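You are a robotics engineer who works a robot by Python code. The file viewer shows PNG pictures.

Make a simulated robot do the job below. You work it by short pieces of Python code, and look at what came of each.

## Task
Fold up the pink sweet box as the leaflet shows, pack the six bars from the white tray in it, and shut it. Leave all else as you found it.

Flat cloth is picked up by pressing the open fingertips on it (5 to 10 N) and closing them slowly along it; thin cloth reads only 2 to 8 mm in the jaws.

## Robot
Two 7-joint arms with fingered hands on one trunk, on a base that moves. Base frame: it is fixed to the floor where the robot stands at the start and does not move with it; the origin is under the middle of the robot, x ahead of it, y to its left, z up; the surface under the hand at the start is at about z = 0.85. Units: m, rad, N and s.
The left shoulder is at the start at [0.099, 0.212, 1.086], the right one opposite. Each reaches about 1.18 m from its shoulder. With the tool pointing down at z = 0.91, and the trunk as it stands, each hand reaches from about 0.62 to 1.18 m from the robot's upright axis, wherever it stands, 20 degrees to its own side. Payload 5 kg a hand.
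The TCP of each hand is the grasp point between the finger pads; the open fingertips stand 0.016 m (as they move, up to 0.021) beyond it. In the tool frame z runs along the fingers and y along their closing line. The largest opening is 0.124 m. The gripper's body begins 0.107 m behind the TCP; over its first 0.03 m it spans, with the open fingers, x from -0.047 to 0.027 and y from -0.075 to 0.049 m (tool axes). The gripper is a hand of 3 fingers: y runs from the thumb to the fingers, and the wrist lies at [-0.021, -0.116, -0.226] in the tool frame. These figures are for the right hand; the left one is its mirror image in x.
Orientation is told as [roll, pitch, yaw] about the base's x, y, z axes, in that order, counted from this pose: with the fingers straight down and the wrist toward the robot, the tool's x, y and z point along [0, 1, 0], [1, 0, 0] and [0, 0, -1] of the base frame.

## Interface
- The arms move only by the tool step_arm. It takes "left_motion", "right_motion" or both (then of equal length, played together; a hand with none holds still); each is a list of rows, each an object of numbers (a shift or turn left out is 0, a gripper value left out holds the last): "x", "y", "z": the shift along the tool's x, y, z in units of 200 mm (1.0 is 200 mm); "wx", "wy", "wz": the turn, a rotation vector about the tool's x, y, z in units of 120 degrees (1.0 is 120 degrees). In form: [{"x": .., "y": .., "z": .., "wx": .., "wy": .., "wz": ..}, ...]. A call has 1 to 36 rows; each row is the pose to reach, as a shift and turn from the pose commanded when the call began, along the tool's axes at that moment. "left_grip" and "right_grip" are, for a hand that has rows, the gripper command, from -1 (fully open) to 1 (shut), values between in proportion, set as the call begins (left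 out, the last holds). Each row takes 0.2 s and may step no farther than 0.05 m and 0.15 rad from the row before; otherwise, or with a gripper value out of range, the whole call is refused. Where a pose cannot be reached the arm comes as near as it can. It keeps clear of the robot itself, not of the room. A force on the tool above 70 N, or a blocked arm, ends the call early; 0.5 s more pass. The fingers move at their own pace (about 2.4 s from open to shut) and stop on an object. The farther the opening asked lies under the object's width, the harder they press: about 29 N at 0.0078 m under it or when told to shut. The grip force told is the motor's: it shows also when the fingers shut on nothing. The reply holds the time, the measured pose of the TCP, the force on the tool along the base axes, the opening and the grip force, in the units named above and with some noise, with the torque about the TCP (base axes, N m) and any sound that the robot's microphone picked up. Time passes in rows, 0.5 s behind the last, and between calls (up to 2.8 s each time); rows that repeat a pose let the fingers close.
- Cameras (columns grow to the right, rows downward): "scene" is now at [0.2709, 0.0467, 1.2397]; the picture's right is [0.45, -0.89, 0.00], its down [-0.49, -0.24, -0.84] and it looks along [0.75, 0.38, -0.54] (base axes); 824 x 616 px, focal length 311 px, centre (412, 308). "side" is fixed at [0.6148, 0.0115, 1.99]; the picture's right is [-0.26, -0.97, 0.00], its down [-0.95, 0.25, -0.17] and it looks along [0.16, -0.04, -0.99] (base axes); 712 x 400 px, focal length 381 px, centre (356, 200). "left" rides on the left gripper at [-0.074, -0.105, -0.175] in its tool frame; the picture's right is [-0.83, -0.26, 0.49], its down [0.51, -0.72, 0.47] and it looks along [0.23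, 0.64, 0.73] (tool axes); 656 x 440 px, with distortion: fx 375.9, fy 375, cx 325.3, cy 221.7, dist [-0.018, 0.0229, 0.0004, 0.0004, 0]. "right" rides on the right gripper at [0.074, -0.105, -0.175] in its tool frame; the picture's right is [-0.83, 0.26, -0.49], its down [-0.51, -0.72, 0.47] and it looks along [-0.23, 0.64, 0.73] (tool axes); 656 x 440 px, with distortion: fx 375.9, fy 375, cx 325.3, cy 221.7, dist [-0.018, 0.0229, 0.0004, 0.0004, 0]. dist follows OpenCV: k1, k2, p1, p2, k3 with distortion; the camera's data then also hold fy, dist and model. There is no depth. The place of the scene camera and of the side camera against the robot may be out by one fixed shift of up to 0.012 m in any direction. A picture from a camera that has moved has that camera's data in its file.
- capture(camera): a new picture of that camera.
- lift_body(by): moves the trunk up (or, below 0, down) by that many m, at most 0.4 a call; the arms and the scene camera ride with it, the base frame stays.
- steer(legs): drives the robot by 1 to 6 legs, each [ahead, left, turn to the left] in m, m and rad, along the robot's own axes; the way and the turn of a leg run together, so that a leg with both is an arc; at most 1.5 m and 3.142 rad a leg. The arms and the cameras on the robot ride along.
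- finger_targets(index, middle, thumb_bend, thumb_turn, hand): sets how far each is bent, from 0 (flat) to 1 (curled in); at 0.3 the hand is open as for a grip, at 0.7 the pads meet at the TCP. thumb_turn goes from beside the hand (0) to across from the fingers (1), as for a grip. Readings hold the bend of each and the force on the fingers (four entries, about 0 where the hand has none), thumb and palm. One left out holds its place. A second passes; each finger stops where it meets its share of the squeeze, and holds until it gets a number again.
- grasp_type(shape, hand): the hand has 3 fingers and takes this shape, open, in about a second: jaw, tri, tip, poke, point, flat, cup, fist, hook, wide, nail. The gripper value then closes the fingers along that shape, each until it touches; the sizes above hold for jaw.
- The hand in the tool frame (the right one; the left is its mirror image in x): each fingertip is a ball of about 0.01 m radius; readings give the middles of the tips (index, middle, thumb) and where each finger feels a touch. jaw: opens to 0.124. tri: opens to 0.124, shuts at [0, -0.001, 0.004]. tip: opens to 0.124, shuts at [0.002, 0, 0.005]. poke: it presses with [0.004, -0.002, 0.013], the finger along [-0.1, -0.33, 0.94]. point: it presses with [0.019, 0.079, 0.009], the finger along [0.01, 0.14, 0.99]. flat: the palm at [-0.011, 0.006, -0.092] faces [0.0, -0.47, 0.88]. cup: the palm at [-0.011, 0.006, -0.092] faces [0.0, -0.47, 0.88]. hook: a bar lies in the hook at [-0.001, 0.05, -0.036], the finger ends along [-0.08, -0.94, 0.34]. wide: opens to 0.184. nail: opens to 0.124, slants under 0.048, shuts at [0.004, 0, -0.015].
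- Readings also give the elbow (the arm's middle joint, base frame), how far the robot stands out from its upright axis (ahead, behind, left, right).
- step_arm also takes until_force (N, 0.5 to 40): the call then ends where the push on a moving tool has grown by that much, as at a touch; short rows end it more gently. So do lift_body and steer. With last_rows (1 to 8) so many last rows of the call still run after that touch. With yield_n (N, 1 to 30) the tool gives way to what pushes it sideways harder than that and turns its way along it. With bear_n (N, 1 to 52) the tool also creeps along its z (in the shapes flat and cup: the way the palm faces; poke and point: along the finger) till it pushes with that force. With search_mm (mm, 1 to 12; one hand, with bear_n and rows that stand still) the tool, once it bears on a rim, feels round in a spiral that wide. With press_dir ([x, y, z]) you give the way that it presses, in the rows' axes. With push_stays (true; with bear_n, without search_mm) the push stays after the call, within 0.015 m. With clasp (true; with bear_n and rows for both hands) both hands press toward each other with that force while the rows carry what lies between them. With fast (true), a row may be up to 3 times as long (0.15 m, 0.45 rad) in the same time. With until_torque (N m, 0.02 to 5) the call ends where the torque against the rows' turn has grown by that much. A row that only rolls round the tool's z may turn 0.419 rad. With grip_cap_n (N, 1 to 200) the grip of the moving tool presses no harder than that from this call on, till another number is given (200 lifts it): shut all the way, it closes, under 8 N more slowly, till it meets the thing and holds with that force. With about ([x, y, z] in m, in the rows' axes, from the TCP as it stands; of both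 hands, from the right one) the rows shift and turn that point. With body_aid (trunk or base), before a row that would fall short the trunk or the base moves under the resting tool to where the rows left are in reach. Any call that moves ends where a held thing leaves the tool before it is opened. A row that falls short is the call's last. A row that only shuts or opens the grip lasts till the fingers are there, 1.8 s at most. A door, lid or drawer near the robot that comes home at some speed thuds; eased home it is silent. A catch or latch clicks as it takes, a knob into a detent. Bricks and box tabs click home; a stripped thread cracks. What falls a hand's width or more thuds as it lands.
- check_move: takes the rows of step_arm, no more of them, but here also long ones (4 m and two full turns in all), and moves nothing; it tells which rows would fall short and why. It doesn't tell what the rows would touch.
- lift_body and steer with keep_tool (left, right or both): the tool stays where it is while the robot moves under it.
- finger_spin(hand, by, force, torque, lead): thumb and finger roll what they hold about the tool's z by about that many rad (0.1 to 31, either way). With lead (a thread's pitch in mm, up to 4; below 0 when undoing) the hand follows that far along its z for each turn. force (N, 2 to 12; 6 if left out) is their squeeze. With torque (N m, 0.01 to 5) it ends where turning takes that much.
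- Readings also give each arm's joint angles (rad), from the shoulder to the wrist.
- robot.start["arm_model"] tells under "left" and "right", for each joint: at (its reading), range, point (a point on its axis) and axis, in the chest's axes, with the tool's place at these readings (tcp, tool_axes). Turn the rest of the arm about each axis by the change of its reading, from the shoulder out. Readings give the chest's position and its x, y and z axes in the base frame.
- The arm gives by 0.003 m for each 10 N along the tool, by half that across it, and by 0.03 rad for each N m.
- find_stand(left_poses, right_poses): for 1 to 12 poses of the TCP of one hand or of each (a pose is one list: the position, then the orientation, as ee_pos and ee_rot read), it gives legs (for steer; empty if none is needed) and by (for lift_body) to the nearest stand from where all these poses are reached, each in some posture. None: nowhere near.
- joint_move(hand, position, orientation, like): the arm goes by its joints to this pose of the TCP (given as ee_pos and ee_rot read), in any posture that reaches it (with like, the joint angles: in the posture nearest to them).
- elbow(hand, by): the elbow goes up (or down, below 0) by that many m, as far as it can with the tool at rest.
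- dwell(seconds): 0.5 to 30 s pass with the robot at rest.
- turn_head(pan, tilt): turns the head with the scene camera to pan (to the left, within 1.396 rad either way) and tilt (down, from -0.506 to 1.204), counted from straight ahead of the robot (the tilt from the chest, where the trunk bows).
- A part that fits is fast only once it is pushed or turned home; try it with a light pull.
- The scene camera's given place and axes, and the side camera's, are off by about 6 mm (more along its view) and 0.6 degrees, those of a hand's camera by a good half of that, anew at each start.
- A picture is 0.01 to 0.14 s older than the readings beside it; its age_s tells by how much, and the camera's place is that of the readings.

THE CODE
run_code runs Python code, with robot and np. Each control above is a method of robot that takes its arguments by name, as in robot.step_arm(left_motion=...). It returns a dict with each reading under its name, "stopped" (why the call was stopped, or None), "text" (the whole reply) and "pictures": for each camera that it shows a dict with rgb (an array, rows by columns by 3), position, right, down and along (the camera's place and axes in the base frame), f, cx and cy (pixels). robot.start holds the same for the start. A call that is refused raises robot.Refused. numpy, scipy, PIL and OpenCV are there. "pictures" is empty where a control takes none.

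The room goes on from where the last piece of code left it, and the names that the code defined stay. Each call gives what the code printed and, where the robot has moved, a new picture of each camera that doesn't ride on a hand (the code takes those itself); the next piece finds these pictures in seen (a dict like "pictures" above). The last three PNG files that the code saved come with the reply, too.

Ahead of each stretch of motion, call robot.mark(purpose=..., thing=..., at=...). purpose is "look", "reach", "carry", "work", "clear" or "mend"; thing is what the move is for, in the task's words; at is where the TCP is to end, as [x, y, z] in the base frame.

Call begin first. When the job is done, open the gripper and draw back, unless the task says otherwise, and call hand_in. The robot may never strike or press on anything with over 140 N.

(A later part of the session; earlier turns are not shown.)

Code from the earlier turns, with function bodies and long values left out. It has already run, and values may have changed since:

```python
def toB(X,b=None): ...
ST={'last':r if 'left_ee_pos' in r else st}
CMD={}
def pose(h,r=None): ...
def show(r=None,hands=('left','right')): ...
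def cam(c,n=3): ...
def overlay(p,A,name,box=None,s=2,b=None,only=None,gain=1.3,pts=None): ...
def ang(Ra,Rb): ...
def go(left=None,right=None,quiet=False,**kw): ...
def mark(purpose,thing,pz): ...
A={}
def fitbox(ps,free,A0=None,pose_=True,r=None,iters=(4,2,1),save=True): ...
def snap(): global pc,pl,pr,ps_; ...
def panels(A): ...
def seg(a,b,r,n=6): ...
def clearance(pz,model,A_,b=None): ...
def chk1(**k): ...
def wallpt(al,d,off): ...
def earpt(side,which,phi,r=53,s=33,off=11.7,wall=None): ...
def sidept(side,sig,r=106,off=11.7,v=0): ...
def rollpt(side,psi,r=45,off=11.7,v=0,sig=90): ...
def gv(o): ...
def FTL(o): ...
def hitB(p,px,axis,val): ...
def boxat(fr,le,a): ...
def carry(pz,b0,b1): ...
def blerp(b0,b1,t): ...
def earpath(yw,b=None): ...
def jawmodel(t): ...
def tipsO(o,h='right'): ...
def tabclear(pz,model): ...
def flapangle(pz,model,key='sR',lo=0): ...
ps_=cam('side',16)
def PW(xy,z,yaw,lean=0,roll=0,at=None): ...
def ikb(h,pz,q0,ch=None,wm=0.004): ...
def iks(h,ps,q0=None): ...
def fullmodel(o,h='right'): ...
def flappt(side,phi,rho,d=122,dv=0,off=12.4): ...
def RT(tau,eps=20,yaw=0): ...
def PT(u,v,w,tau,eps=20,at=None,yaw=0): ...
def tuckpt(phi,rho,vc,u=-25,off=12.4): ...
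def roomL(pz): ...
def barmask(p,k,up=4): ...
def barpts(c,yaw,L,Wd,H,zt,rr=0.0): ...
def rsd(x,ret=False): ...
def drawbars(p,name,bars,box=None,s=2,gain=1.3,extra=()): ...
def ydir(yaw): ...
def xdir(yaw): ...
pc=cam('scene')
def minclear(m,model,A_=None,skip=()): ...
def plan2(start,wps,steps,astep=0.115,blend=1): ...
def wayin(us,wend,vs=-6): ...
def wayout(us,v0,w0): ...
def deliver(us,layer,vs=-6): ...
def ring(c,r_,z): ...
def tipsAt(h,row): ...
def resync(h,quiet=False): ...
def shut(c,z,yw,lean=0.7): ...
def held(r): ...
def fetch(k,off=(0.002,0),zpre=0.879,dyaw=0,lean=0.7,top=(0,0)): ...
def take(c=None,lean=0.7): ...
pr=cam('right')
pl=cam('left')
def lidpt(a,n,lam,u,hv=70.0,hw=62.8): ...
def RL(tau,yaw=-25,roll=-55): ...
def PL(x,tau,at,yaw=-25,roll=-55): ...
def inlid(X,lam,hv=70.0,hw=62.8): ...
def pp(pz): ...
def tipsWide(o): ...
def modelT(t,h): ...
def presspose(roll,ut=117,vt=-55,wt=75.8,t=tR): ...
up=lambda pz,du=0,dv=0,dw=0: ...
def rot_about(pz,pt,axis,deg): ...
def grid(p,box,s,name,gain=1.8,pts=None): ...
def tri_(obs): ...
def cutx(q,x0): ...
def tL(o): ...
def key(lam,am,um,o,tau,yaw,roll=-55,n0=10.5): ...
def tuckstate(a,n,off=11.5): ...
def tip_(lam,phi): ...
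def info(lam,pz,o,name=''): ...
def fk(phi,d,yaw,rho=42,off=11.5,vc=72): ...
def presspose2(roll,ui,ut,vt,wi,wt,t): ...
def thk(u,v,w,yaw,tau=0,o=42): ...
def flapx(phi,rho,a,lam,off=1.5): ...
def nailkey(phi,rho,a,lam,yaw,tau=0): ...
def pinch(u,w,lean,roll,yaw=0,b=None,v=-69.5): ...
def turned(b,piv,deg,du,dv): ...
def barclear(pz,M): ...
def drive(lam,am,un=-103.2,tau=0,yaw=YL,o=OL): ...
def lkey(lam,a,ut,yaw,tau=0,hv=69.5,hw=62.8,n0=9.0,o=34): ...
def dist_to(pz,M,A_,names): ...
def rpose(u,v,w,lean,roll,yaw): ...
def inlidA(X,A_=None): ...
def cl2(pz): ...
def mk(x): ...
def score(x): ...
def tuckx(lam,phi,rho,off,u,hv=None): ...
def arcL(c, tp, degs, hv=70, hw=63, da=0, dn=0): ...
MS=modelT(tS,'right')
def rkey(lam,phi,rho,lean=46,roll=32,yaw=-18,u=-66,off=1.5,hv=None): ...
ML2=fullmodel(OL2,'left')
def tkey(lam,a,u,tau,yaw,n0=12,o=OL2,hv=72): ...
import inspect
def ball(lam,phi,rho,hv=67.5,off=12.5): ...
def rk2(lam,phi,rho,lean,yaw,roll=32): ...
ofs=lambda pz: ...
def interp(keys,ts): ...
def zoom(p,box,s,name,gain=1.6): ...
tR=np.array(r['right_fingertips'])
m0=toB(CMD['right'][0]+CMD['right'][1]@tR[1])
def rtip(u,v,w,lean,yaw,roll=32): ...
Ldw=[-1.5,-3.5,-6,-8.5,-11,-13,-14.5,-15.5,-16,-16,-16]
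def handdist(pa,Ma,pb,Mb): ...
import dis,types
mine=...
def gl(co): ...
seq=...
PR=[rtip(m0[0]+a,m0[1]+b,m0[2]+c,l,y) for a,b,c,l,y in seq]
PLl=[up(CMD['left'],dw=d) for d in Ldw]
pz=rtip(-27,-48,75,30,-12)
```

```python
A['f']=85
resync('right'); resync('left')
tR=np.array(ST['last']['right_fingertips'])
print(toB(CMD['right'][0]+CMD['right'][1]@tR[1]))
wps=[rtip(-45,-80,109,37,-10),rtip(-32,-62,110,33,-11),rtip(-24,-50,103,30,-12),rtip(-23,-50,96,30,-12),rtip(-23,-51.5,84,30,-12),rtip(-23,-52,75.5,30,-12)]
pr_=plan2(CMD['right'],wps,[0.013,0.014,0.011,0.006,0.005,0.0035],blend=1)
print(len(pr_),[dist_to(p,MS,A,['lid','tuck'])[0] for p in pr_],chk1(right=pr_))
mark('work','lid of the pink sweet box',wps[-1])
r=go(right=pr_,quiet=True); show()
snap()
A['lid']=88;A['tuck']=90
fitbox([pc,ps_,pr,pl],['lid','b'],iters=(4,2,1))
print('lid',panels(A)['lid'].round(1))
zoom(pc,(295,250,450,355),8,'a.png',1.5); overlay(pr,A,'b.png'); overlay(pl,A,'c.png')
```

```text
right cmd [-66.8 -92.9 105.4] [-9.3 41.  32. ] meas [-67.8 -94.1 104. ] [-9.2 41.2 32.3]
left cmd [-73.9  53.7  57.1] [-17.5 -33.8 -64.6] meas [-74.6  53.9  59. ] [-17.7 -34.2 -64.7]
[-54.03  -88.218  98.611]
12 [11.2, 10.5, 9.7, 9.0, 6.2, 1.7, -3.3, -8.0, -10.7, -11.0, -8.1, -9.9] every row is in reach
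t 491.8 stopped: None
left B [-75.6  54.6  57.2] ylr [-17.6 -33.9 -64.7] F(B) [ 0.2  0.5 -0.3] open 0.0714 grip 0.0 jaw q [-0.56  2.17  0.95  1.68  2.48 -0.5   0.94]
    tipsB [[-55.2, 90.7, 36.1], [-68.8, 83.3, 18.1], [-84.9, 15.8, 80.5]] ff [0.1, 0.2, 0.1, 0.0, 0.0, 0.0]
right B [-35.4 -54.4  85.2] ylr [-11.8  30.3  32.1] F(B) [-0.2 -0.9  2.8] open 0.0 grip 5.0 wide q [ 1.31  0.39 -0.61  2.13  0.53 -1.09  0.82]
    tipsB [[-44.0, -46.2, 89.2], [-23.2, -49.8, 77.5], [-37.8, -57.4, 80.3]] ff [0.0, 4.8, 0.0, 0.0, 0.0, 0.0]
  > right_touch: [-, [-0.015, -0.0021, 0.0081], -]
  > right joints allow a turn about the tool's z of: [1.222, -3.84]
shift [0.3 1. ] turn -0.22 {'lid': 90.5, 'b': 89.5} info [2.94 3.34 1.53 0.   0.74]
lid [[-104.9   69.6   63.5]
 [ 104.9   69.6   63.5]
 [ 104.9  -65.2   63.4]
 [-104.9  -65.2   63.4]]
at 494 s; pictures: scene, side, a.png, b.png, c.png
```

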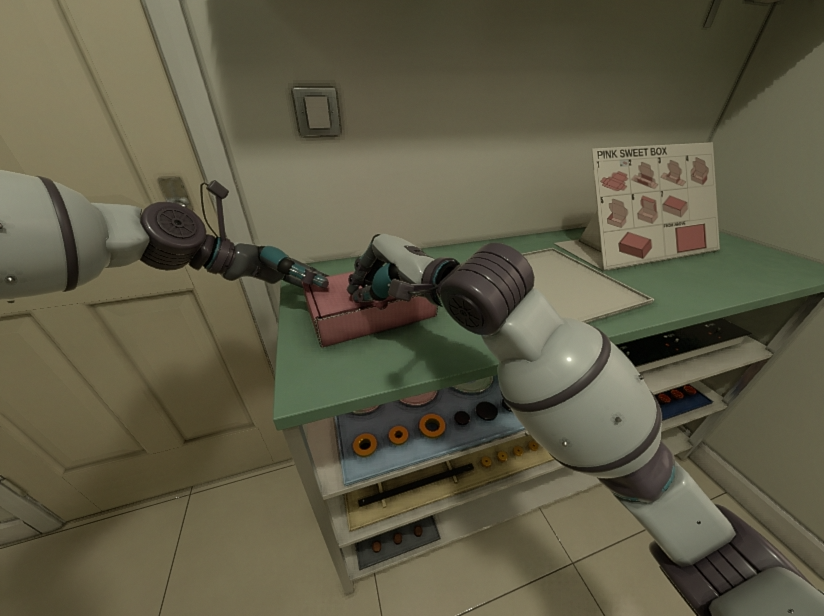

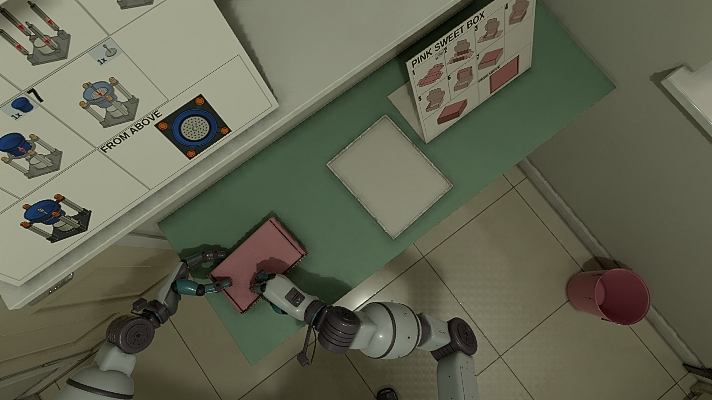

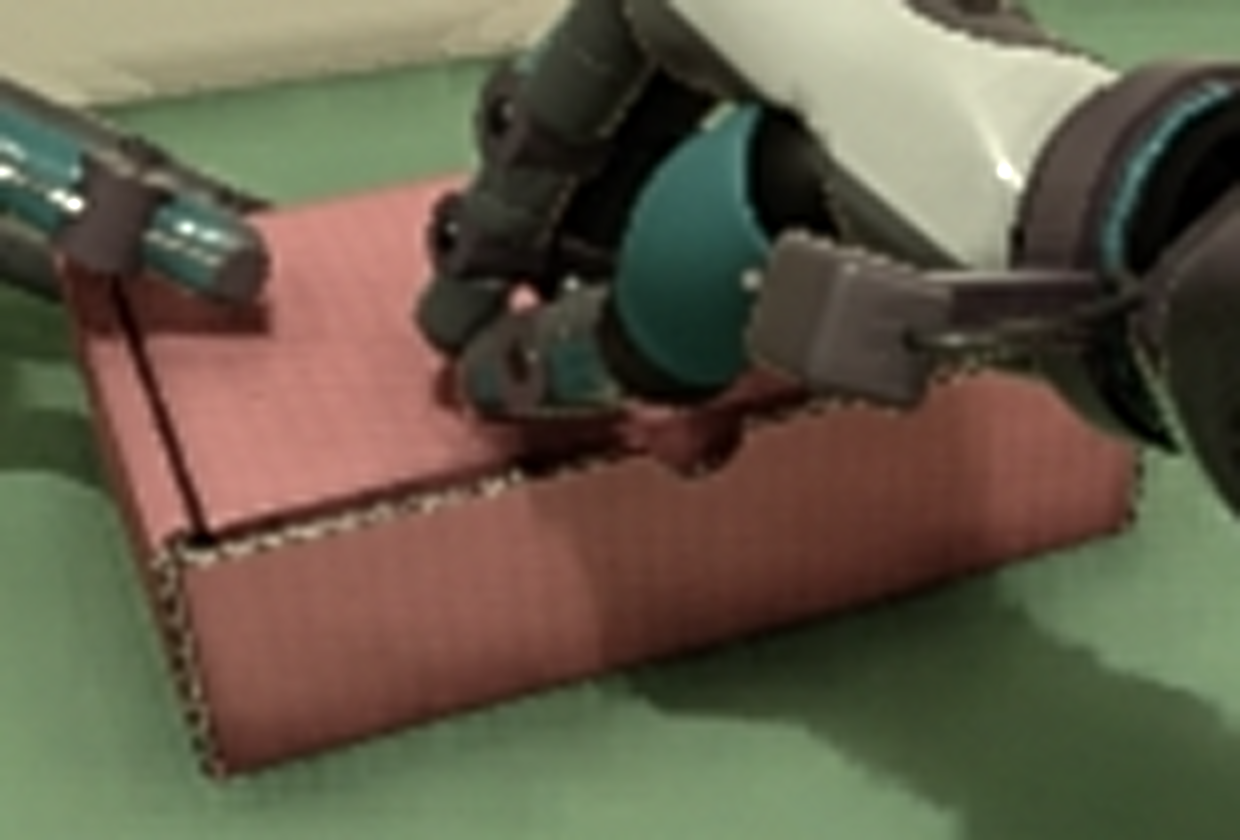

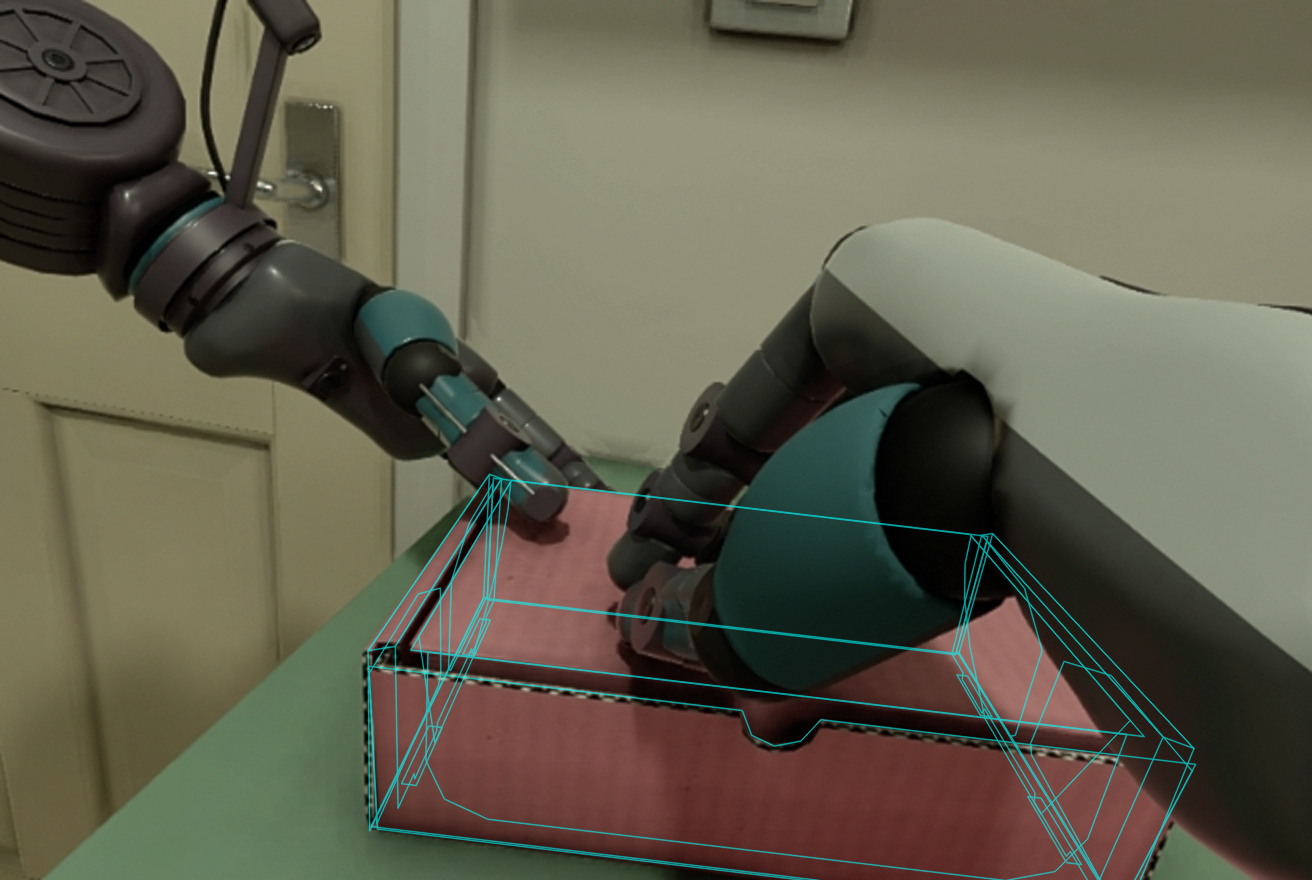

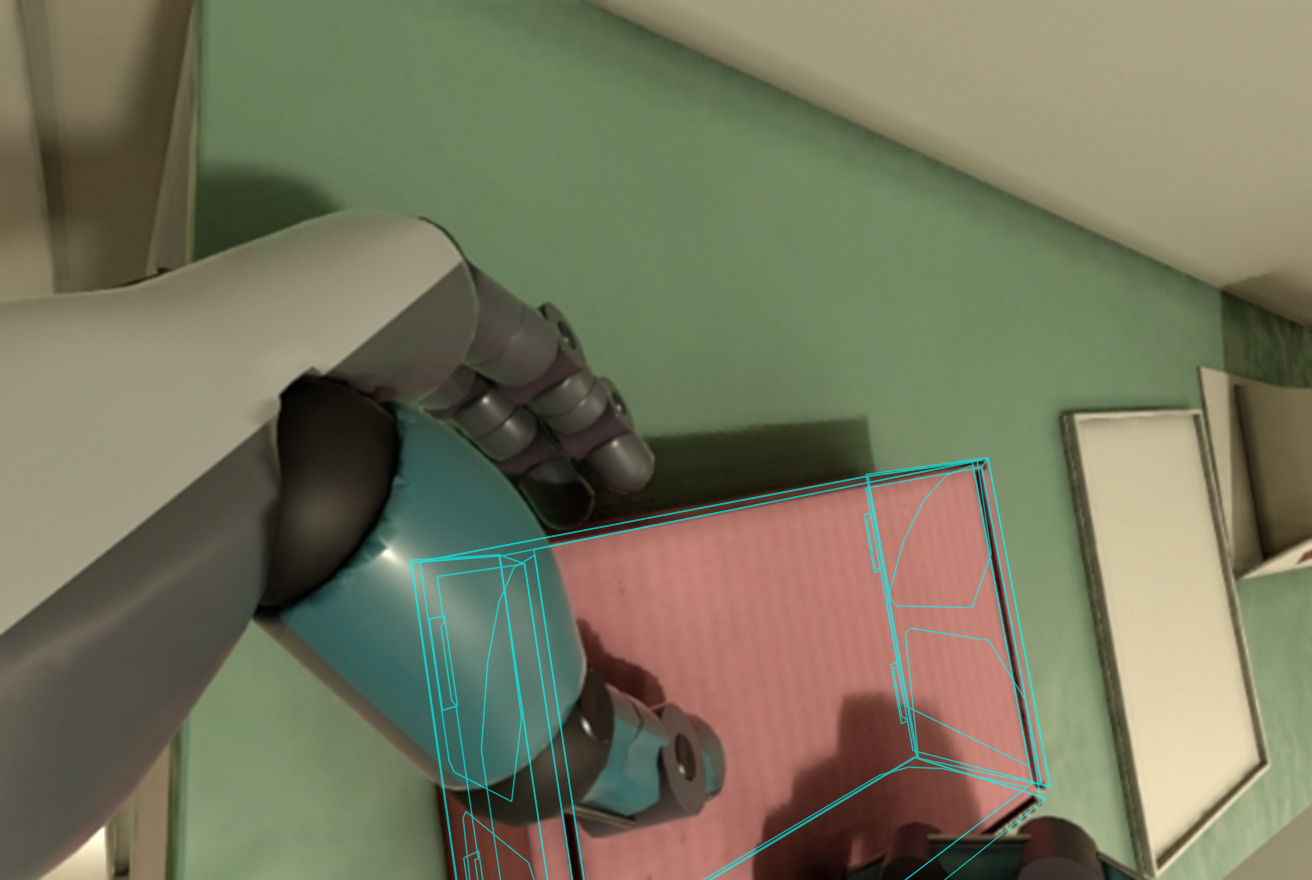

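```python
resync('right'); resync('left')
L0_=CMD['left']
wl=[up(L0_,du=-4,dv=5,dw=12),up(L0_,du=-20,dv=7,dw=60),up(L0_,du=-55,dv=-25,dw=125)]
pl_=plan2(L0_,wl,[0.008,0.018,0.022],blend=1)
for p in pl_: print(toB(p[0]).round(0),p[0].round(3),roomL(p),dist_to(p,ML2,A,['lid','b','sL']))
print(chk1(left=pl_))
print(robot.start['left_ee_pos'],robot.start['right_ee_pos'],robot.start['left_ee_rot'],robot.start['right_ee_rot'])
print(ST['last']['text'])
```

```text
right cmd [-35.9 -56.   83.5] [-11.8  30.   32. ] meas [-35.5 -55.6  85.2] [-11.6  30.3  32.1]
left cmd [-74.4  52.4  57.1] [-17.3 -33.8 -64.6] meas [-76.1  53.3  57.2] [-17.4 -33.9 -64.7]
[-76.  54.  61.] [0.692 0.371 0.915] (np.float64(147.5129249206609), 'palm') (2.1, 'mid', 'b')
[-78.  56.  68.] [0.693 0.374 0.922] (np.float64(145.83299999698517), 'palm') (4.0, 'mid', 'b')
[-82.  58.  80.] [0.692 0.378 0.933] (np.float64(144.87818268889885), 'palm') (5.4, 'mid', 'b')
[-87.  58.  94.] [0.691 0.383 0.948] (np.float64(144.72449314363269), 'palm') (6.1, 'mid', 'b')
[-92.  58. 110.] [0.688 0.387 0.963] (np.float64(145.9380639362762), 'palm') (6.8, 'mid', 'lid')
[-99.  54. 126.] [0.681 0.392 0.979] (np.float64(150.53517015506435), 'palm') (14.5, 'mid', 'b')
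[-108.   47.  141.] [0.671 0.395 0.995] (np.float64(158.41215124987696), 'palm') (27.2, 'mid', 'lid')
[-116.   40.  157.] [0.66  0.399 1.011] (np.float64(167.3478704533244), 'palm') (41.4, 'mid', 'sL')
[-124.   33.  172.] [0.65  0.402 1.025] (np.float64(175.27832124638394), 'palm') (55.3, 'mid', 'sL')
[-129.   27.  182.] [0.643 0.404 1.036] (np.float64(181.08791153213824), 'palm') (66.3, 'mid', 'sL')
every row is in reach
[0.5835, 0.4749, 1.0676] [0.8318, -0.1026, 1.0582] [-0.001, -0.001, 0.0] [0.0, 0.0, 0.0]
clock: 491.8
left_ee_pos: [0.6917, 0.3709, 0.9108]
left_ee_rot: [-1.129, 0.592, 0.215]
left_force: [0.5, 0.1, -0.3]
left_wrist_torque: [-0.03, 0.01, 0.01]
left_opening: 0.0714
left_gripper_force: 0.0
left_shape: jaw
left_bend: [0.47, 0.47, 0.47, 1.0]
left_finger forces: [0.1, 0.2, 0.1, 0.0, 0.0, 0.0]
left_fingertips: [[-0.0083, 0.0454, 0.0055], [0.0155, 0.0462, 0.0049], [0.0014, -0.0461, 0.0038]]
left_joint angles: [-0.564, 2.173, 0.951, 1.681, 2.477, -0.499, 0.944]
left_elbow: [0.2164, 0.7525, 1.1749]
right_ee_pos: [0.6172, 0.2817, 0.9388]
right_ee_rot: [0.56, -0.528, 0.316]
right_force: [-0.9, -0.3, 2.8]
right_wrist_torque: [-0.01, -0.03, 0.01]
right_opening: 0.0
right_gripper_force: 5.0
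right_shape: wide
right_bend: [0.7, 0.72, 0.7, 1.0]
right_finger forces: [0.0, 4.8, 0.0, 0.0, 0.0, 0.0]
right_fingertips: [[0.0087, 0.0075, 0.0051], [-0.0147, 0.0022, 0.0028], [0.0001, -0.0054, 0.0031]]
right_touch: [-, [-0.015, -0.0021, 0.0081], -]
right_joint angles: [1.312, 0.389, -0.607, 2.131, 0.532, -1.089, 0.819]
right_elbow: [0.3186, -0.2053, 0.7531]
right joints allow a turn about the tool's z of: [1.222, -3.84]
trunk travel left (down, up): [-0.272, 0.291]
robot x, y, heading: [-0.116, 0.1336, 0.082]
stands out: [0.902, 0.298, 0.683, 0.463]
chest position: [-0.036, 0.1388, 1.0951]
chest axes: [[0.8037, 0.0651, -0.5915], [-0.0807, 0.9967, 0.0], [0.5896, 0.0478, 0.8063]]
head pan, tilt: [0.002, 0.6]
at 498 s; pictures: scene, side
```

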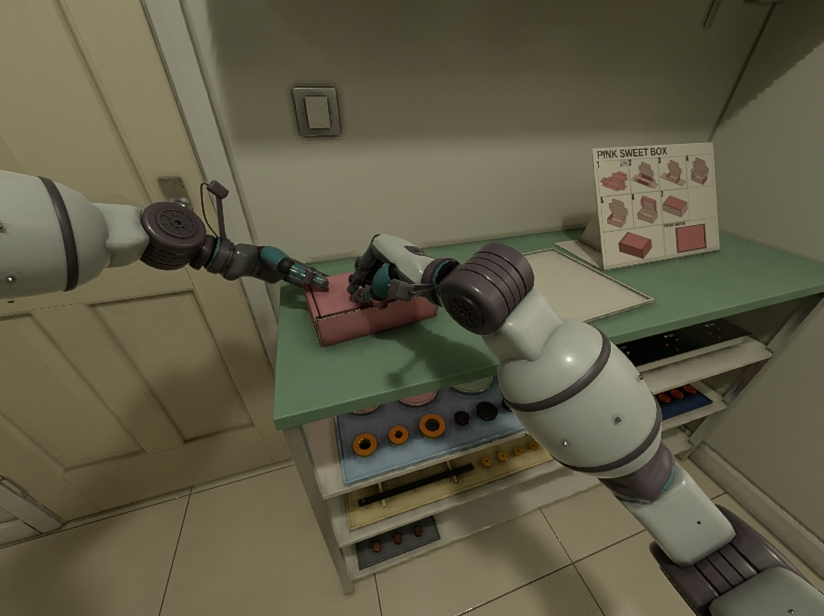

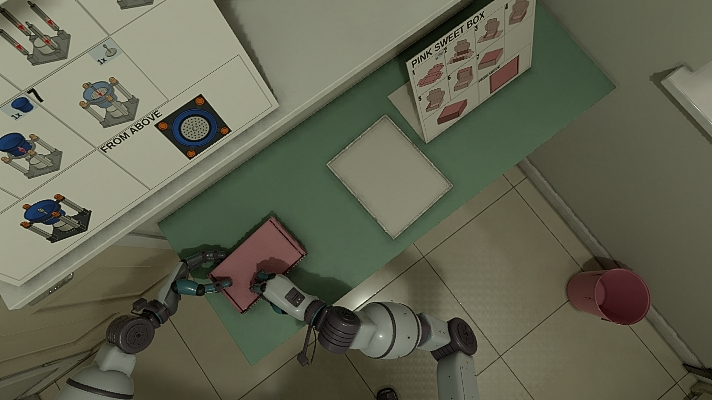

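```python
pr_=[up(CMD['right'],dw=-d) for d in (1.5,3.2,4.6,5.5)]
mark('work','lid of the pink sweet box',pr_[-1])
r=go(left=pl_,right=pr_,left_grip=-1)
snap()
zoom(pc,(295,250,450,355),8,'a.png',1.5); overlay(pr,A,'b.png'); overlay(pl,A,'c.png')
```

```text
t 500.3 stopped: None
left B [-130.    25.8  181.1] ylr [-17.5 -33.7 -64.8] F(B) [-0.5 -1.   0.4] open 0.117 grip 0.0 jaw q [-0.3   2.05  0.91  1.78  2.42 -0.68  1.09]
    tipsB [[-104.7, 83.1, 147.5], [-117.8, 75.0, 128.0], [-146.8, -31.2, 220.6]] ff [0.0, 0.0, 0.1, 0.1, 0.0, 0.0]
right B [-35.7 -55.8  79.4] ylr [-11.7  30.3  32.1] F(B) [0.8 0.1 2.9] open 0.0 grip 21.1 wide q [ 1.3   0.39 -0.61  2.13  0.53 -1.08  0.82]
    tipsB [[-44.1, -48.6, 83.2], [-22.8, -50.4, 71.7], [-37.3, -58.2, 74.5]] ff [0.0, 0.0, 0.1, 0.0, 0.0, 0.0]
  > left joints allow a turn about the tool's z of: [0.873, -2.269]
  > right joints allow a turn about the tool's z of: [1.222, -3.84]
at 502 s; pictures: scene, side, a.png, b.png, c.png
```

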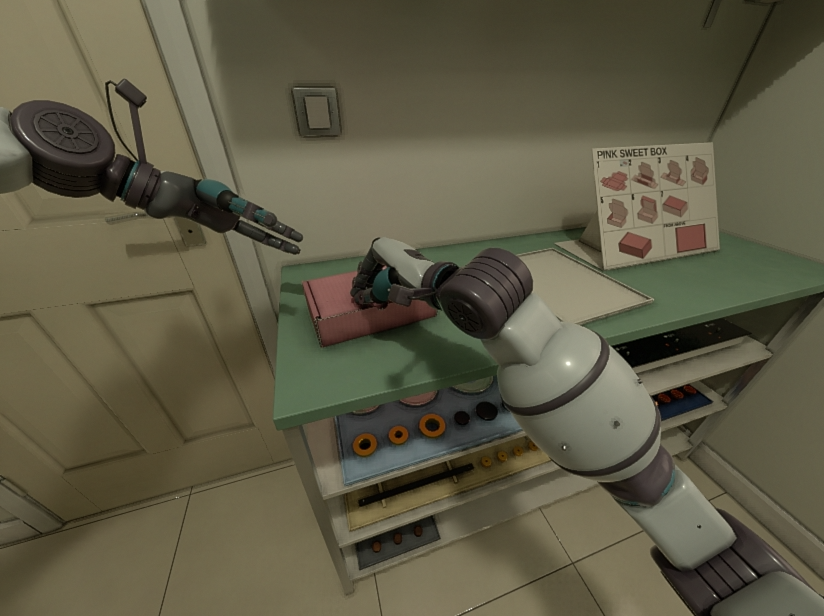

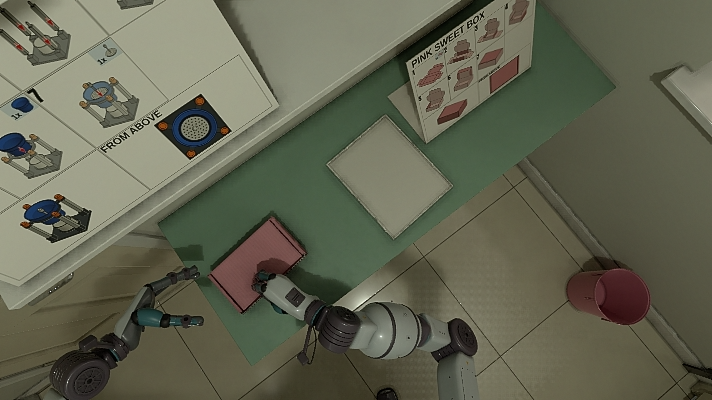

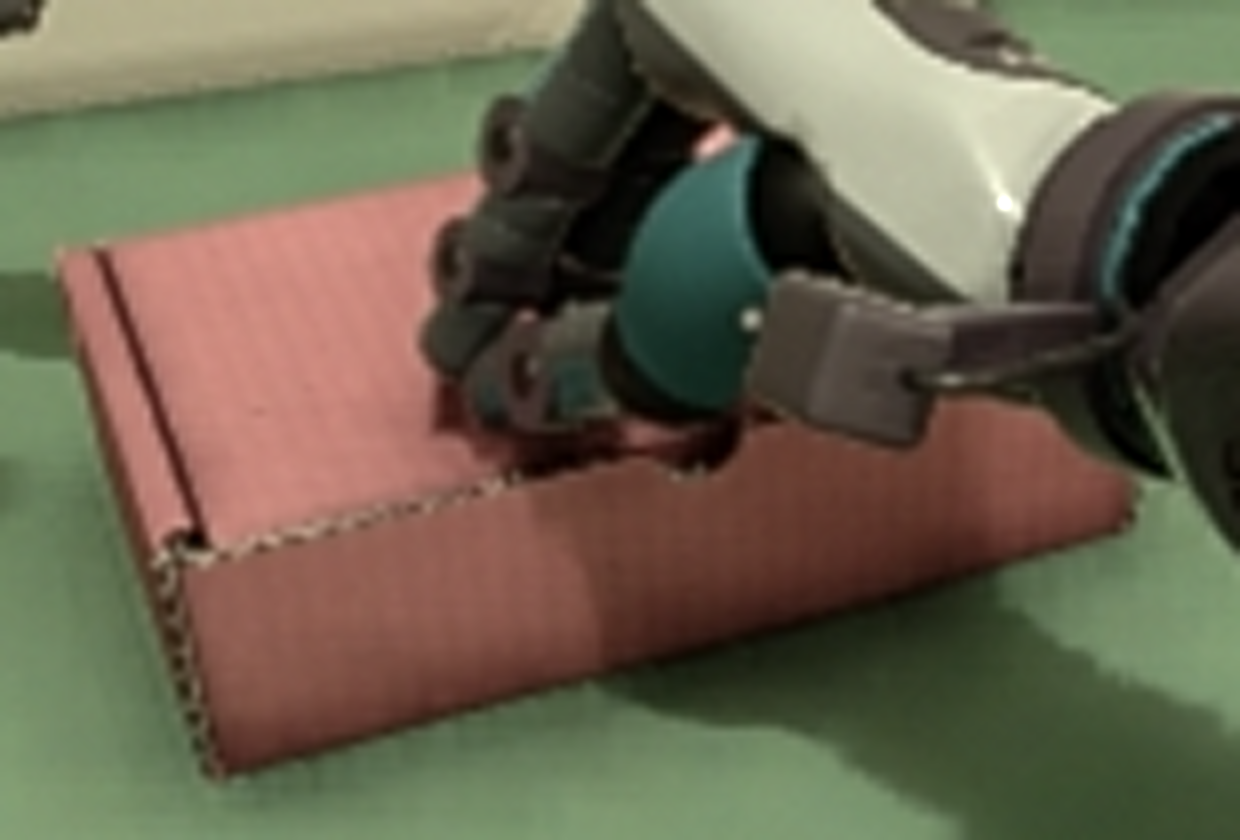

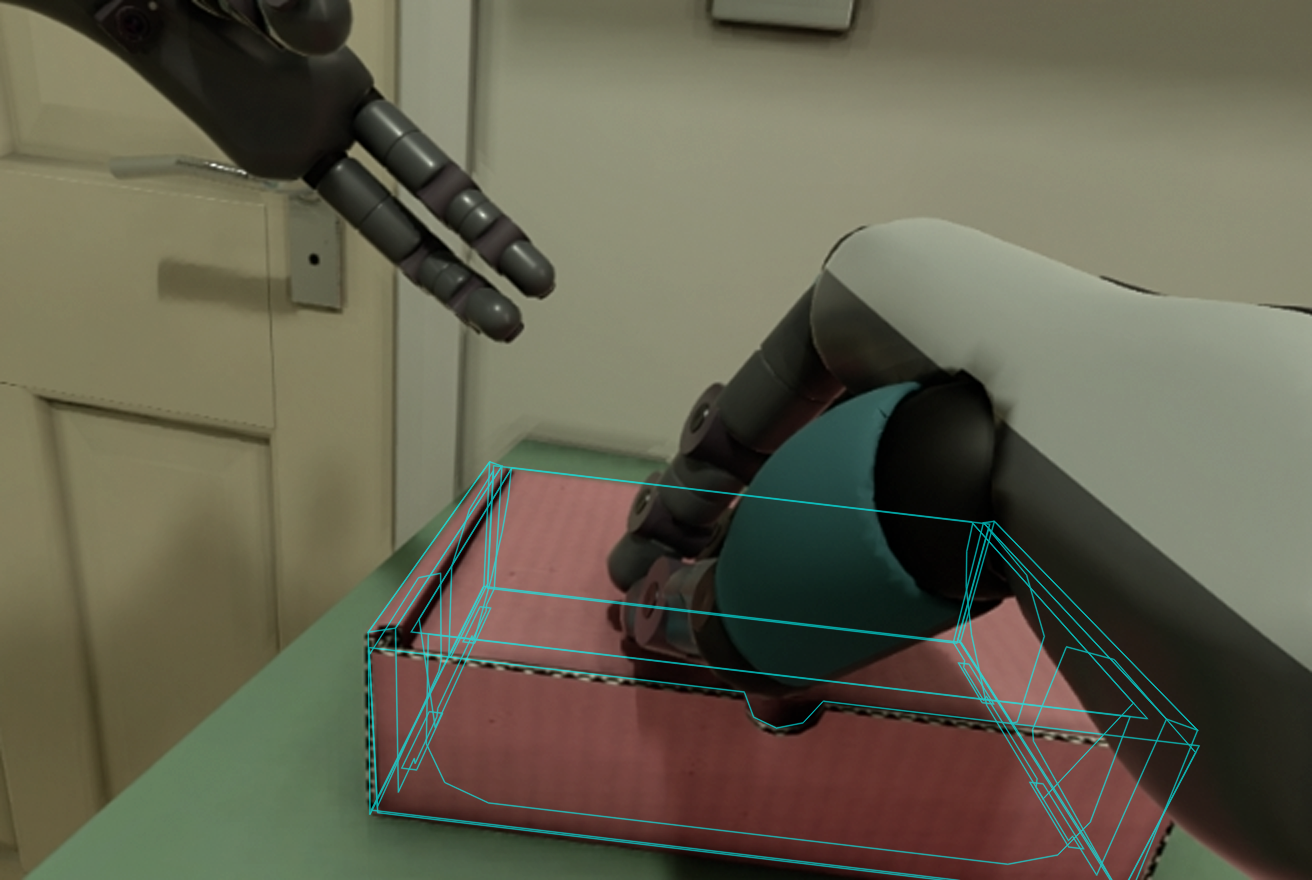

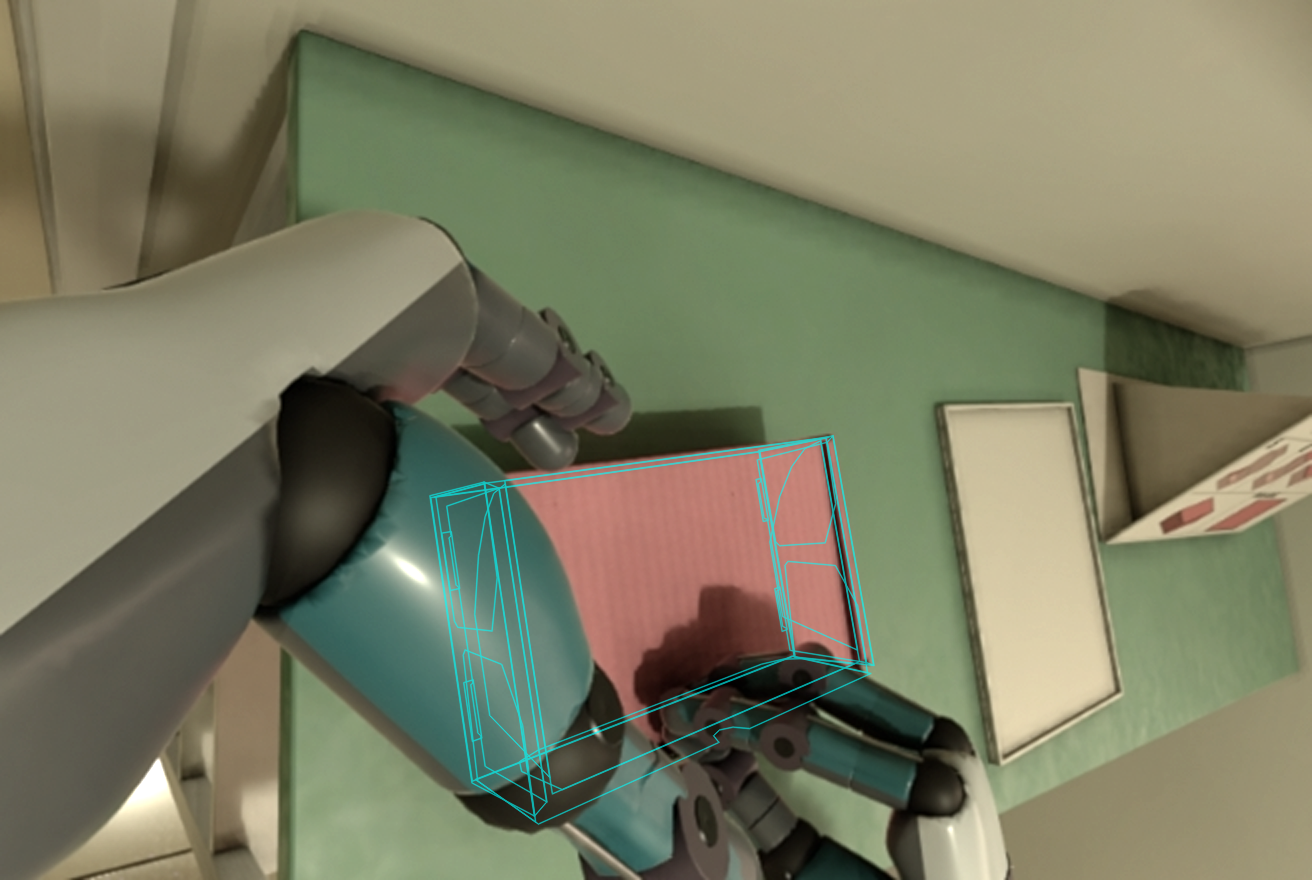

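```python
resync('right')
Rs_=CMD['right']
wr=[up(Rs_,dw=22),up(Rs_,du=10,dv=-12,dw=70),up(Rs_,du=75,dv=-85,dw=135)]
pr_=plan2(Rs_,wr,[0.011,0.02,0.024],blend=1)
c_=chk1(right=pr_); print(len(pr_),c_,[toB(p[0]).round(0).tolist() for p in pr_])
assert 'every row' in c_
mark('clear','pink sweet box',wr[-1])
r=go(right=pr_,right_grip=-1,quiet=True); show()
snap()
fitbox([pc,ps_,pr,pl],['lid','b'],iters=(4,2,1))
zoom(pc,(295,250,450,355),8,'a.png',1.5); overlay(pr,A,'b.png'); zoom(ps_,(195,205,320,325),8,'c.png',1.7)
```

```text
right cmd [-35.6 -55.9  77.9] [-11.8  30.   32. ] meas [-35.7 -55.8  79.4] [-11.7  30.3  32.1]
11 every row is in reach [[-36.0, -56.0, 85.0], [-35.0, -56.0, 95.0], [-34.0, -58.0, 108.0], [-30.0, -62.0, 125.0], [-25.0, -68.0, 142.0], [-16.0, -78.0, 156.0], [-5.0, -92.0, 169.0], [8.0, -105.0, 181.0], [20.0, -119.0, 194.0], [31.0, -132.0, 205.0], [39.0, -141.0, 213.0]]
t 508.0 stopped: None
left B [-129.3   27.9  181.6] ylr [-17.4 -33.9 -64.7] F(B) [-0.7  0.6 -1.2] open 0.117 grip 0.0 jaw q [-0.3   2.05  0.91  1.77  2.42 -0.68  1.09]
    tipsB [[-104.1, 85.1, 147.9], [-117.2, 76.9, 128.4], [-146.0, -29.1, 221.2]] ff [0.1, 0.0, 0.1, 0.0, 0.0, 0.0]
right B [  38.3 -140.3  212. ] ylr [-11.8  30.1  32.1] F(B) [-0.4  0.8  0.1] open 0.1834 grip 0.1 wide q [ 1.45  0.54 -0.4   2.27  0.83 -1.28  0.85]
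    tipsB [[56.1, -65.3, 281.6], [78.2, -62.2, 268.7], [29.4, -238.2, 174.9]] ff [0.0, 0.0, 0.0, 0.0, 0.0, 0.1]
  > right joints allow a turn about the tool's z of: [1.92, -3.84]
shift [ -8.5 -52.4] turn -1.46 {'lid': 113.2, 'b': 90.4} info [1.98 1.74 0.86 0.31 1.27]
at 510 s; pictures: scene, side, a.png, b.png, c.png
```

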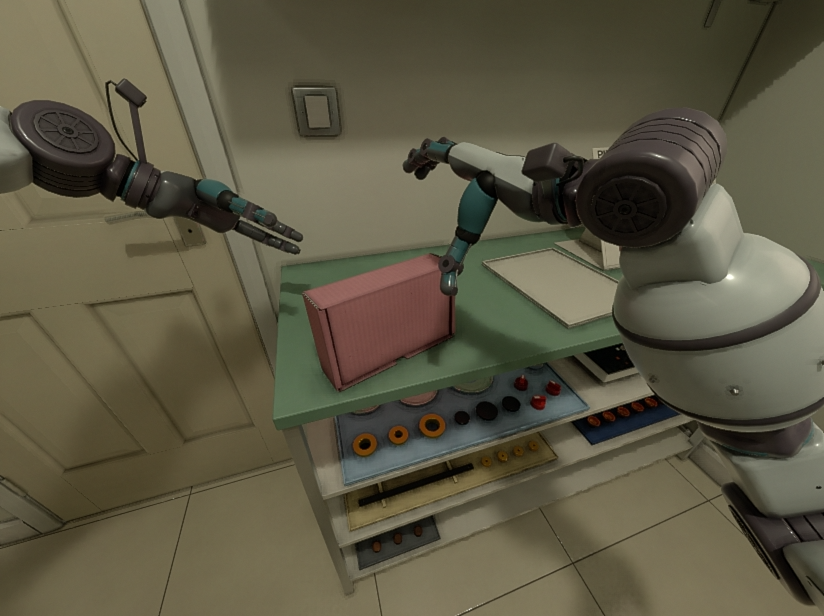

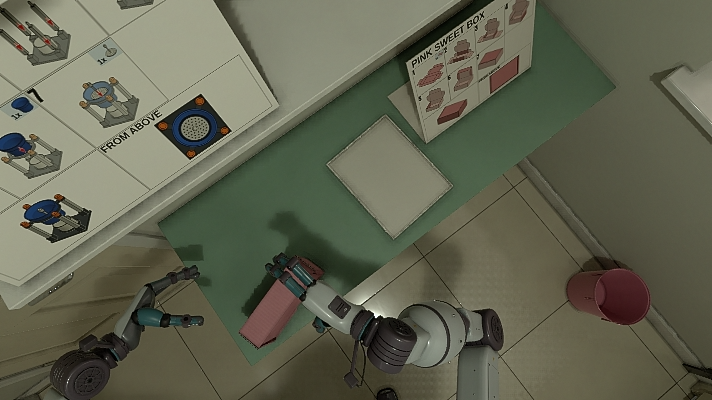

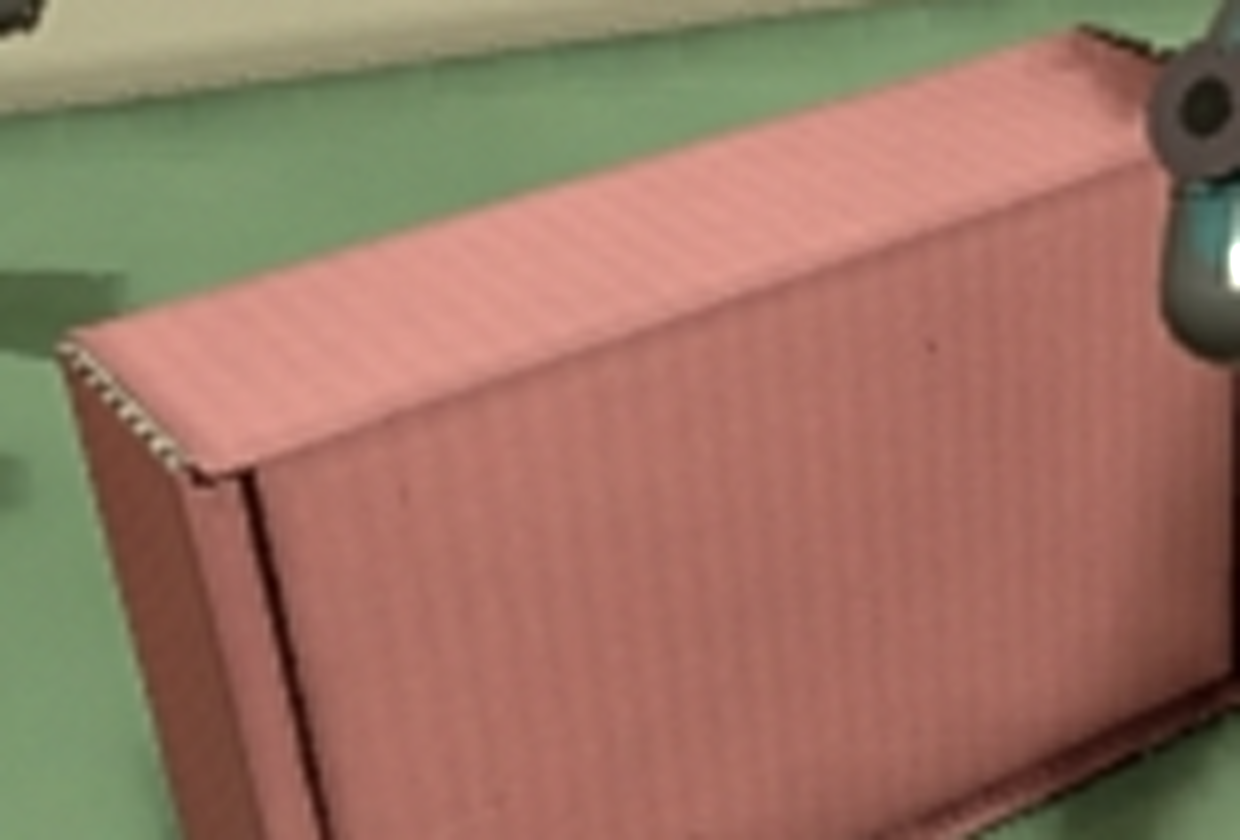

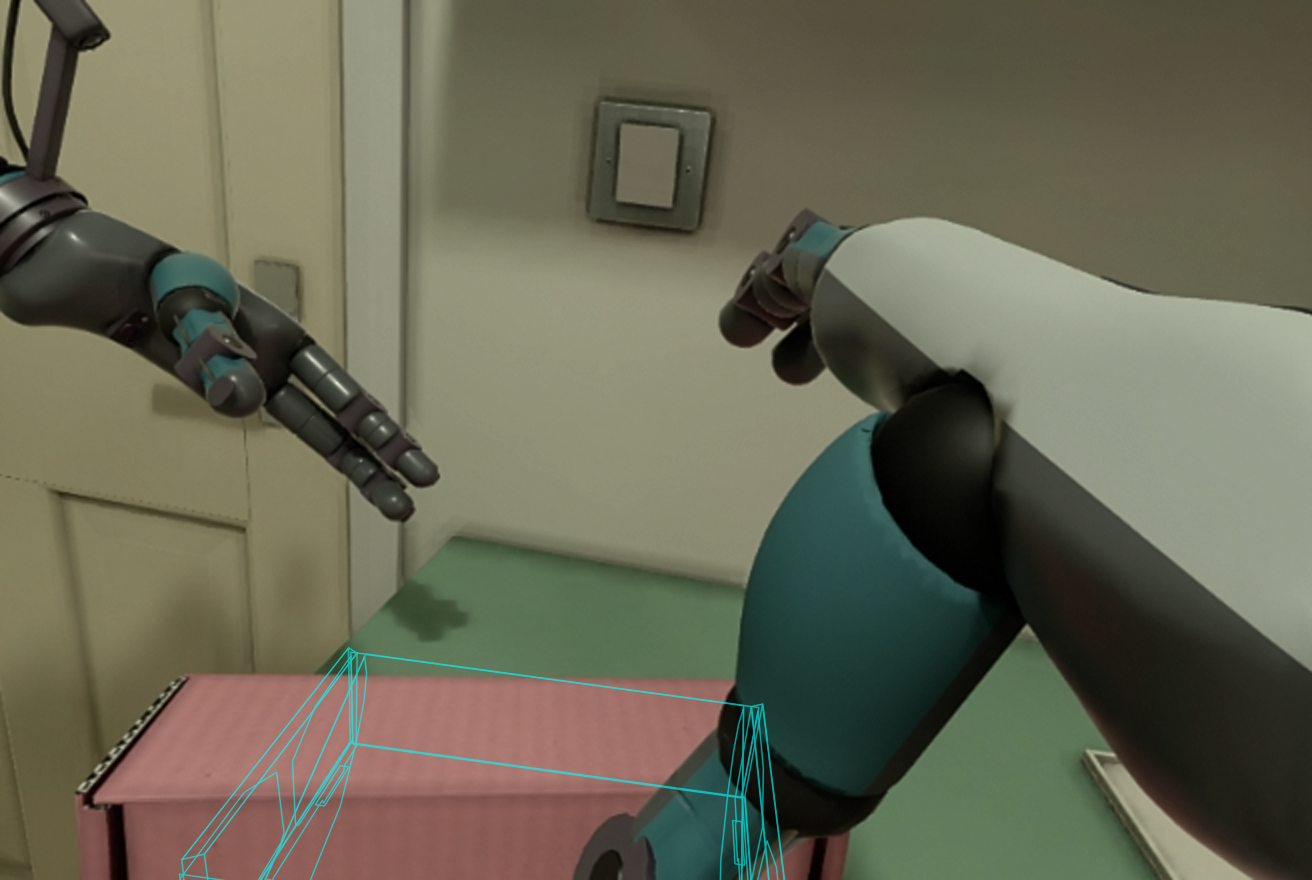

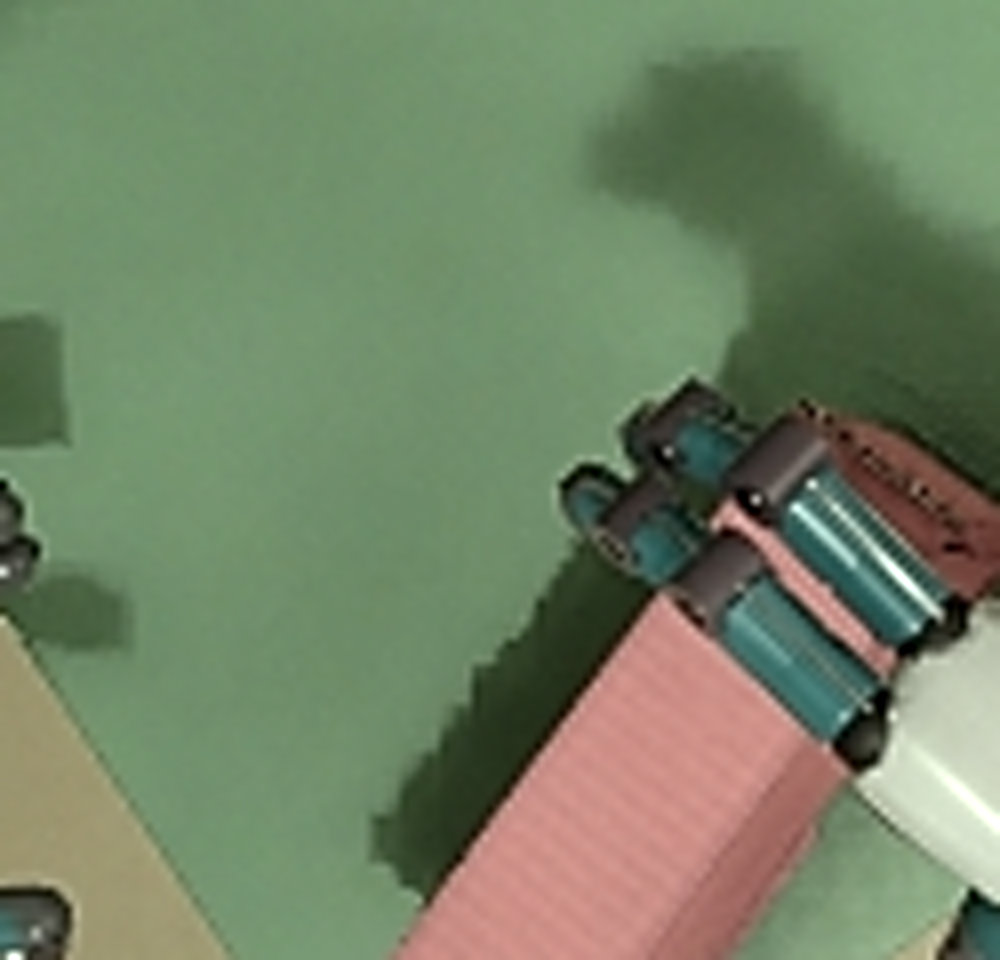

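```python
print(r['text'][-600:])
pc6=cam('scene',8); ps6=cam('side',8); pl6=cam('left',6)
zoom(pc6,(265,240,485,430),6,'a.png',1.5); zoom(ps6,(215,230,355,380),7,'b.png',1.7); zoom(pl6,(0,0,656,440),2,'c.png',1.2)
```

```text
: [0.0, 0.0, 0.0, 0.0, 0.0, 0.1]
right_fingertips: [[0.0096, 0.1016, -0.0193], [-0.0161, 0.1016, -0.0178], [-0.0005, -0.1031, -0.0203]]
right_joint angles: [1.447, 0.541, -0.403, 2.272, 0.833, -1.285, 0.852]
right_elbow: [0.3433, -0.2774, 0.8192]
right joints allow a turn about the tool's z of: [1.92, -3.84]
trunk travel left (down, up): [-0.272, 0.291]
robot x, y, heading: [-0.116, 0.1335, 0.082]
stands out: [0.862, 0.298, 0.714, 0.535]
chest position: [-0.0352, 0.139, 1.0939]
chest axes: [[0.8031, 0.065, -0.5922], [-0.0807, 0.9967, 0.0], [0.5903, 0.0478, 0.8058]]
head pan, tilt: [0.002, 0.6]
at 515 s; pictures: a.png, b.png, c.png
```

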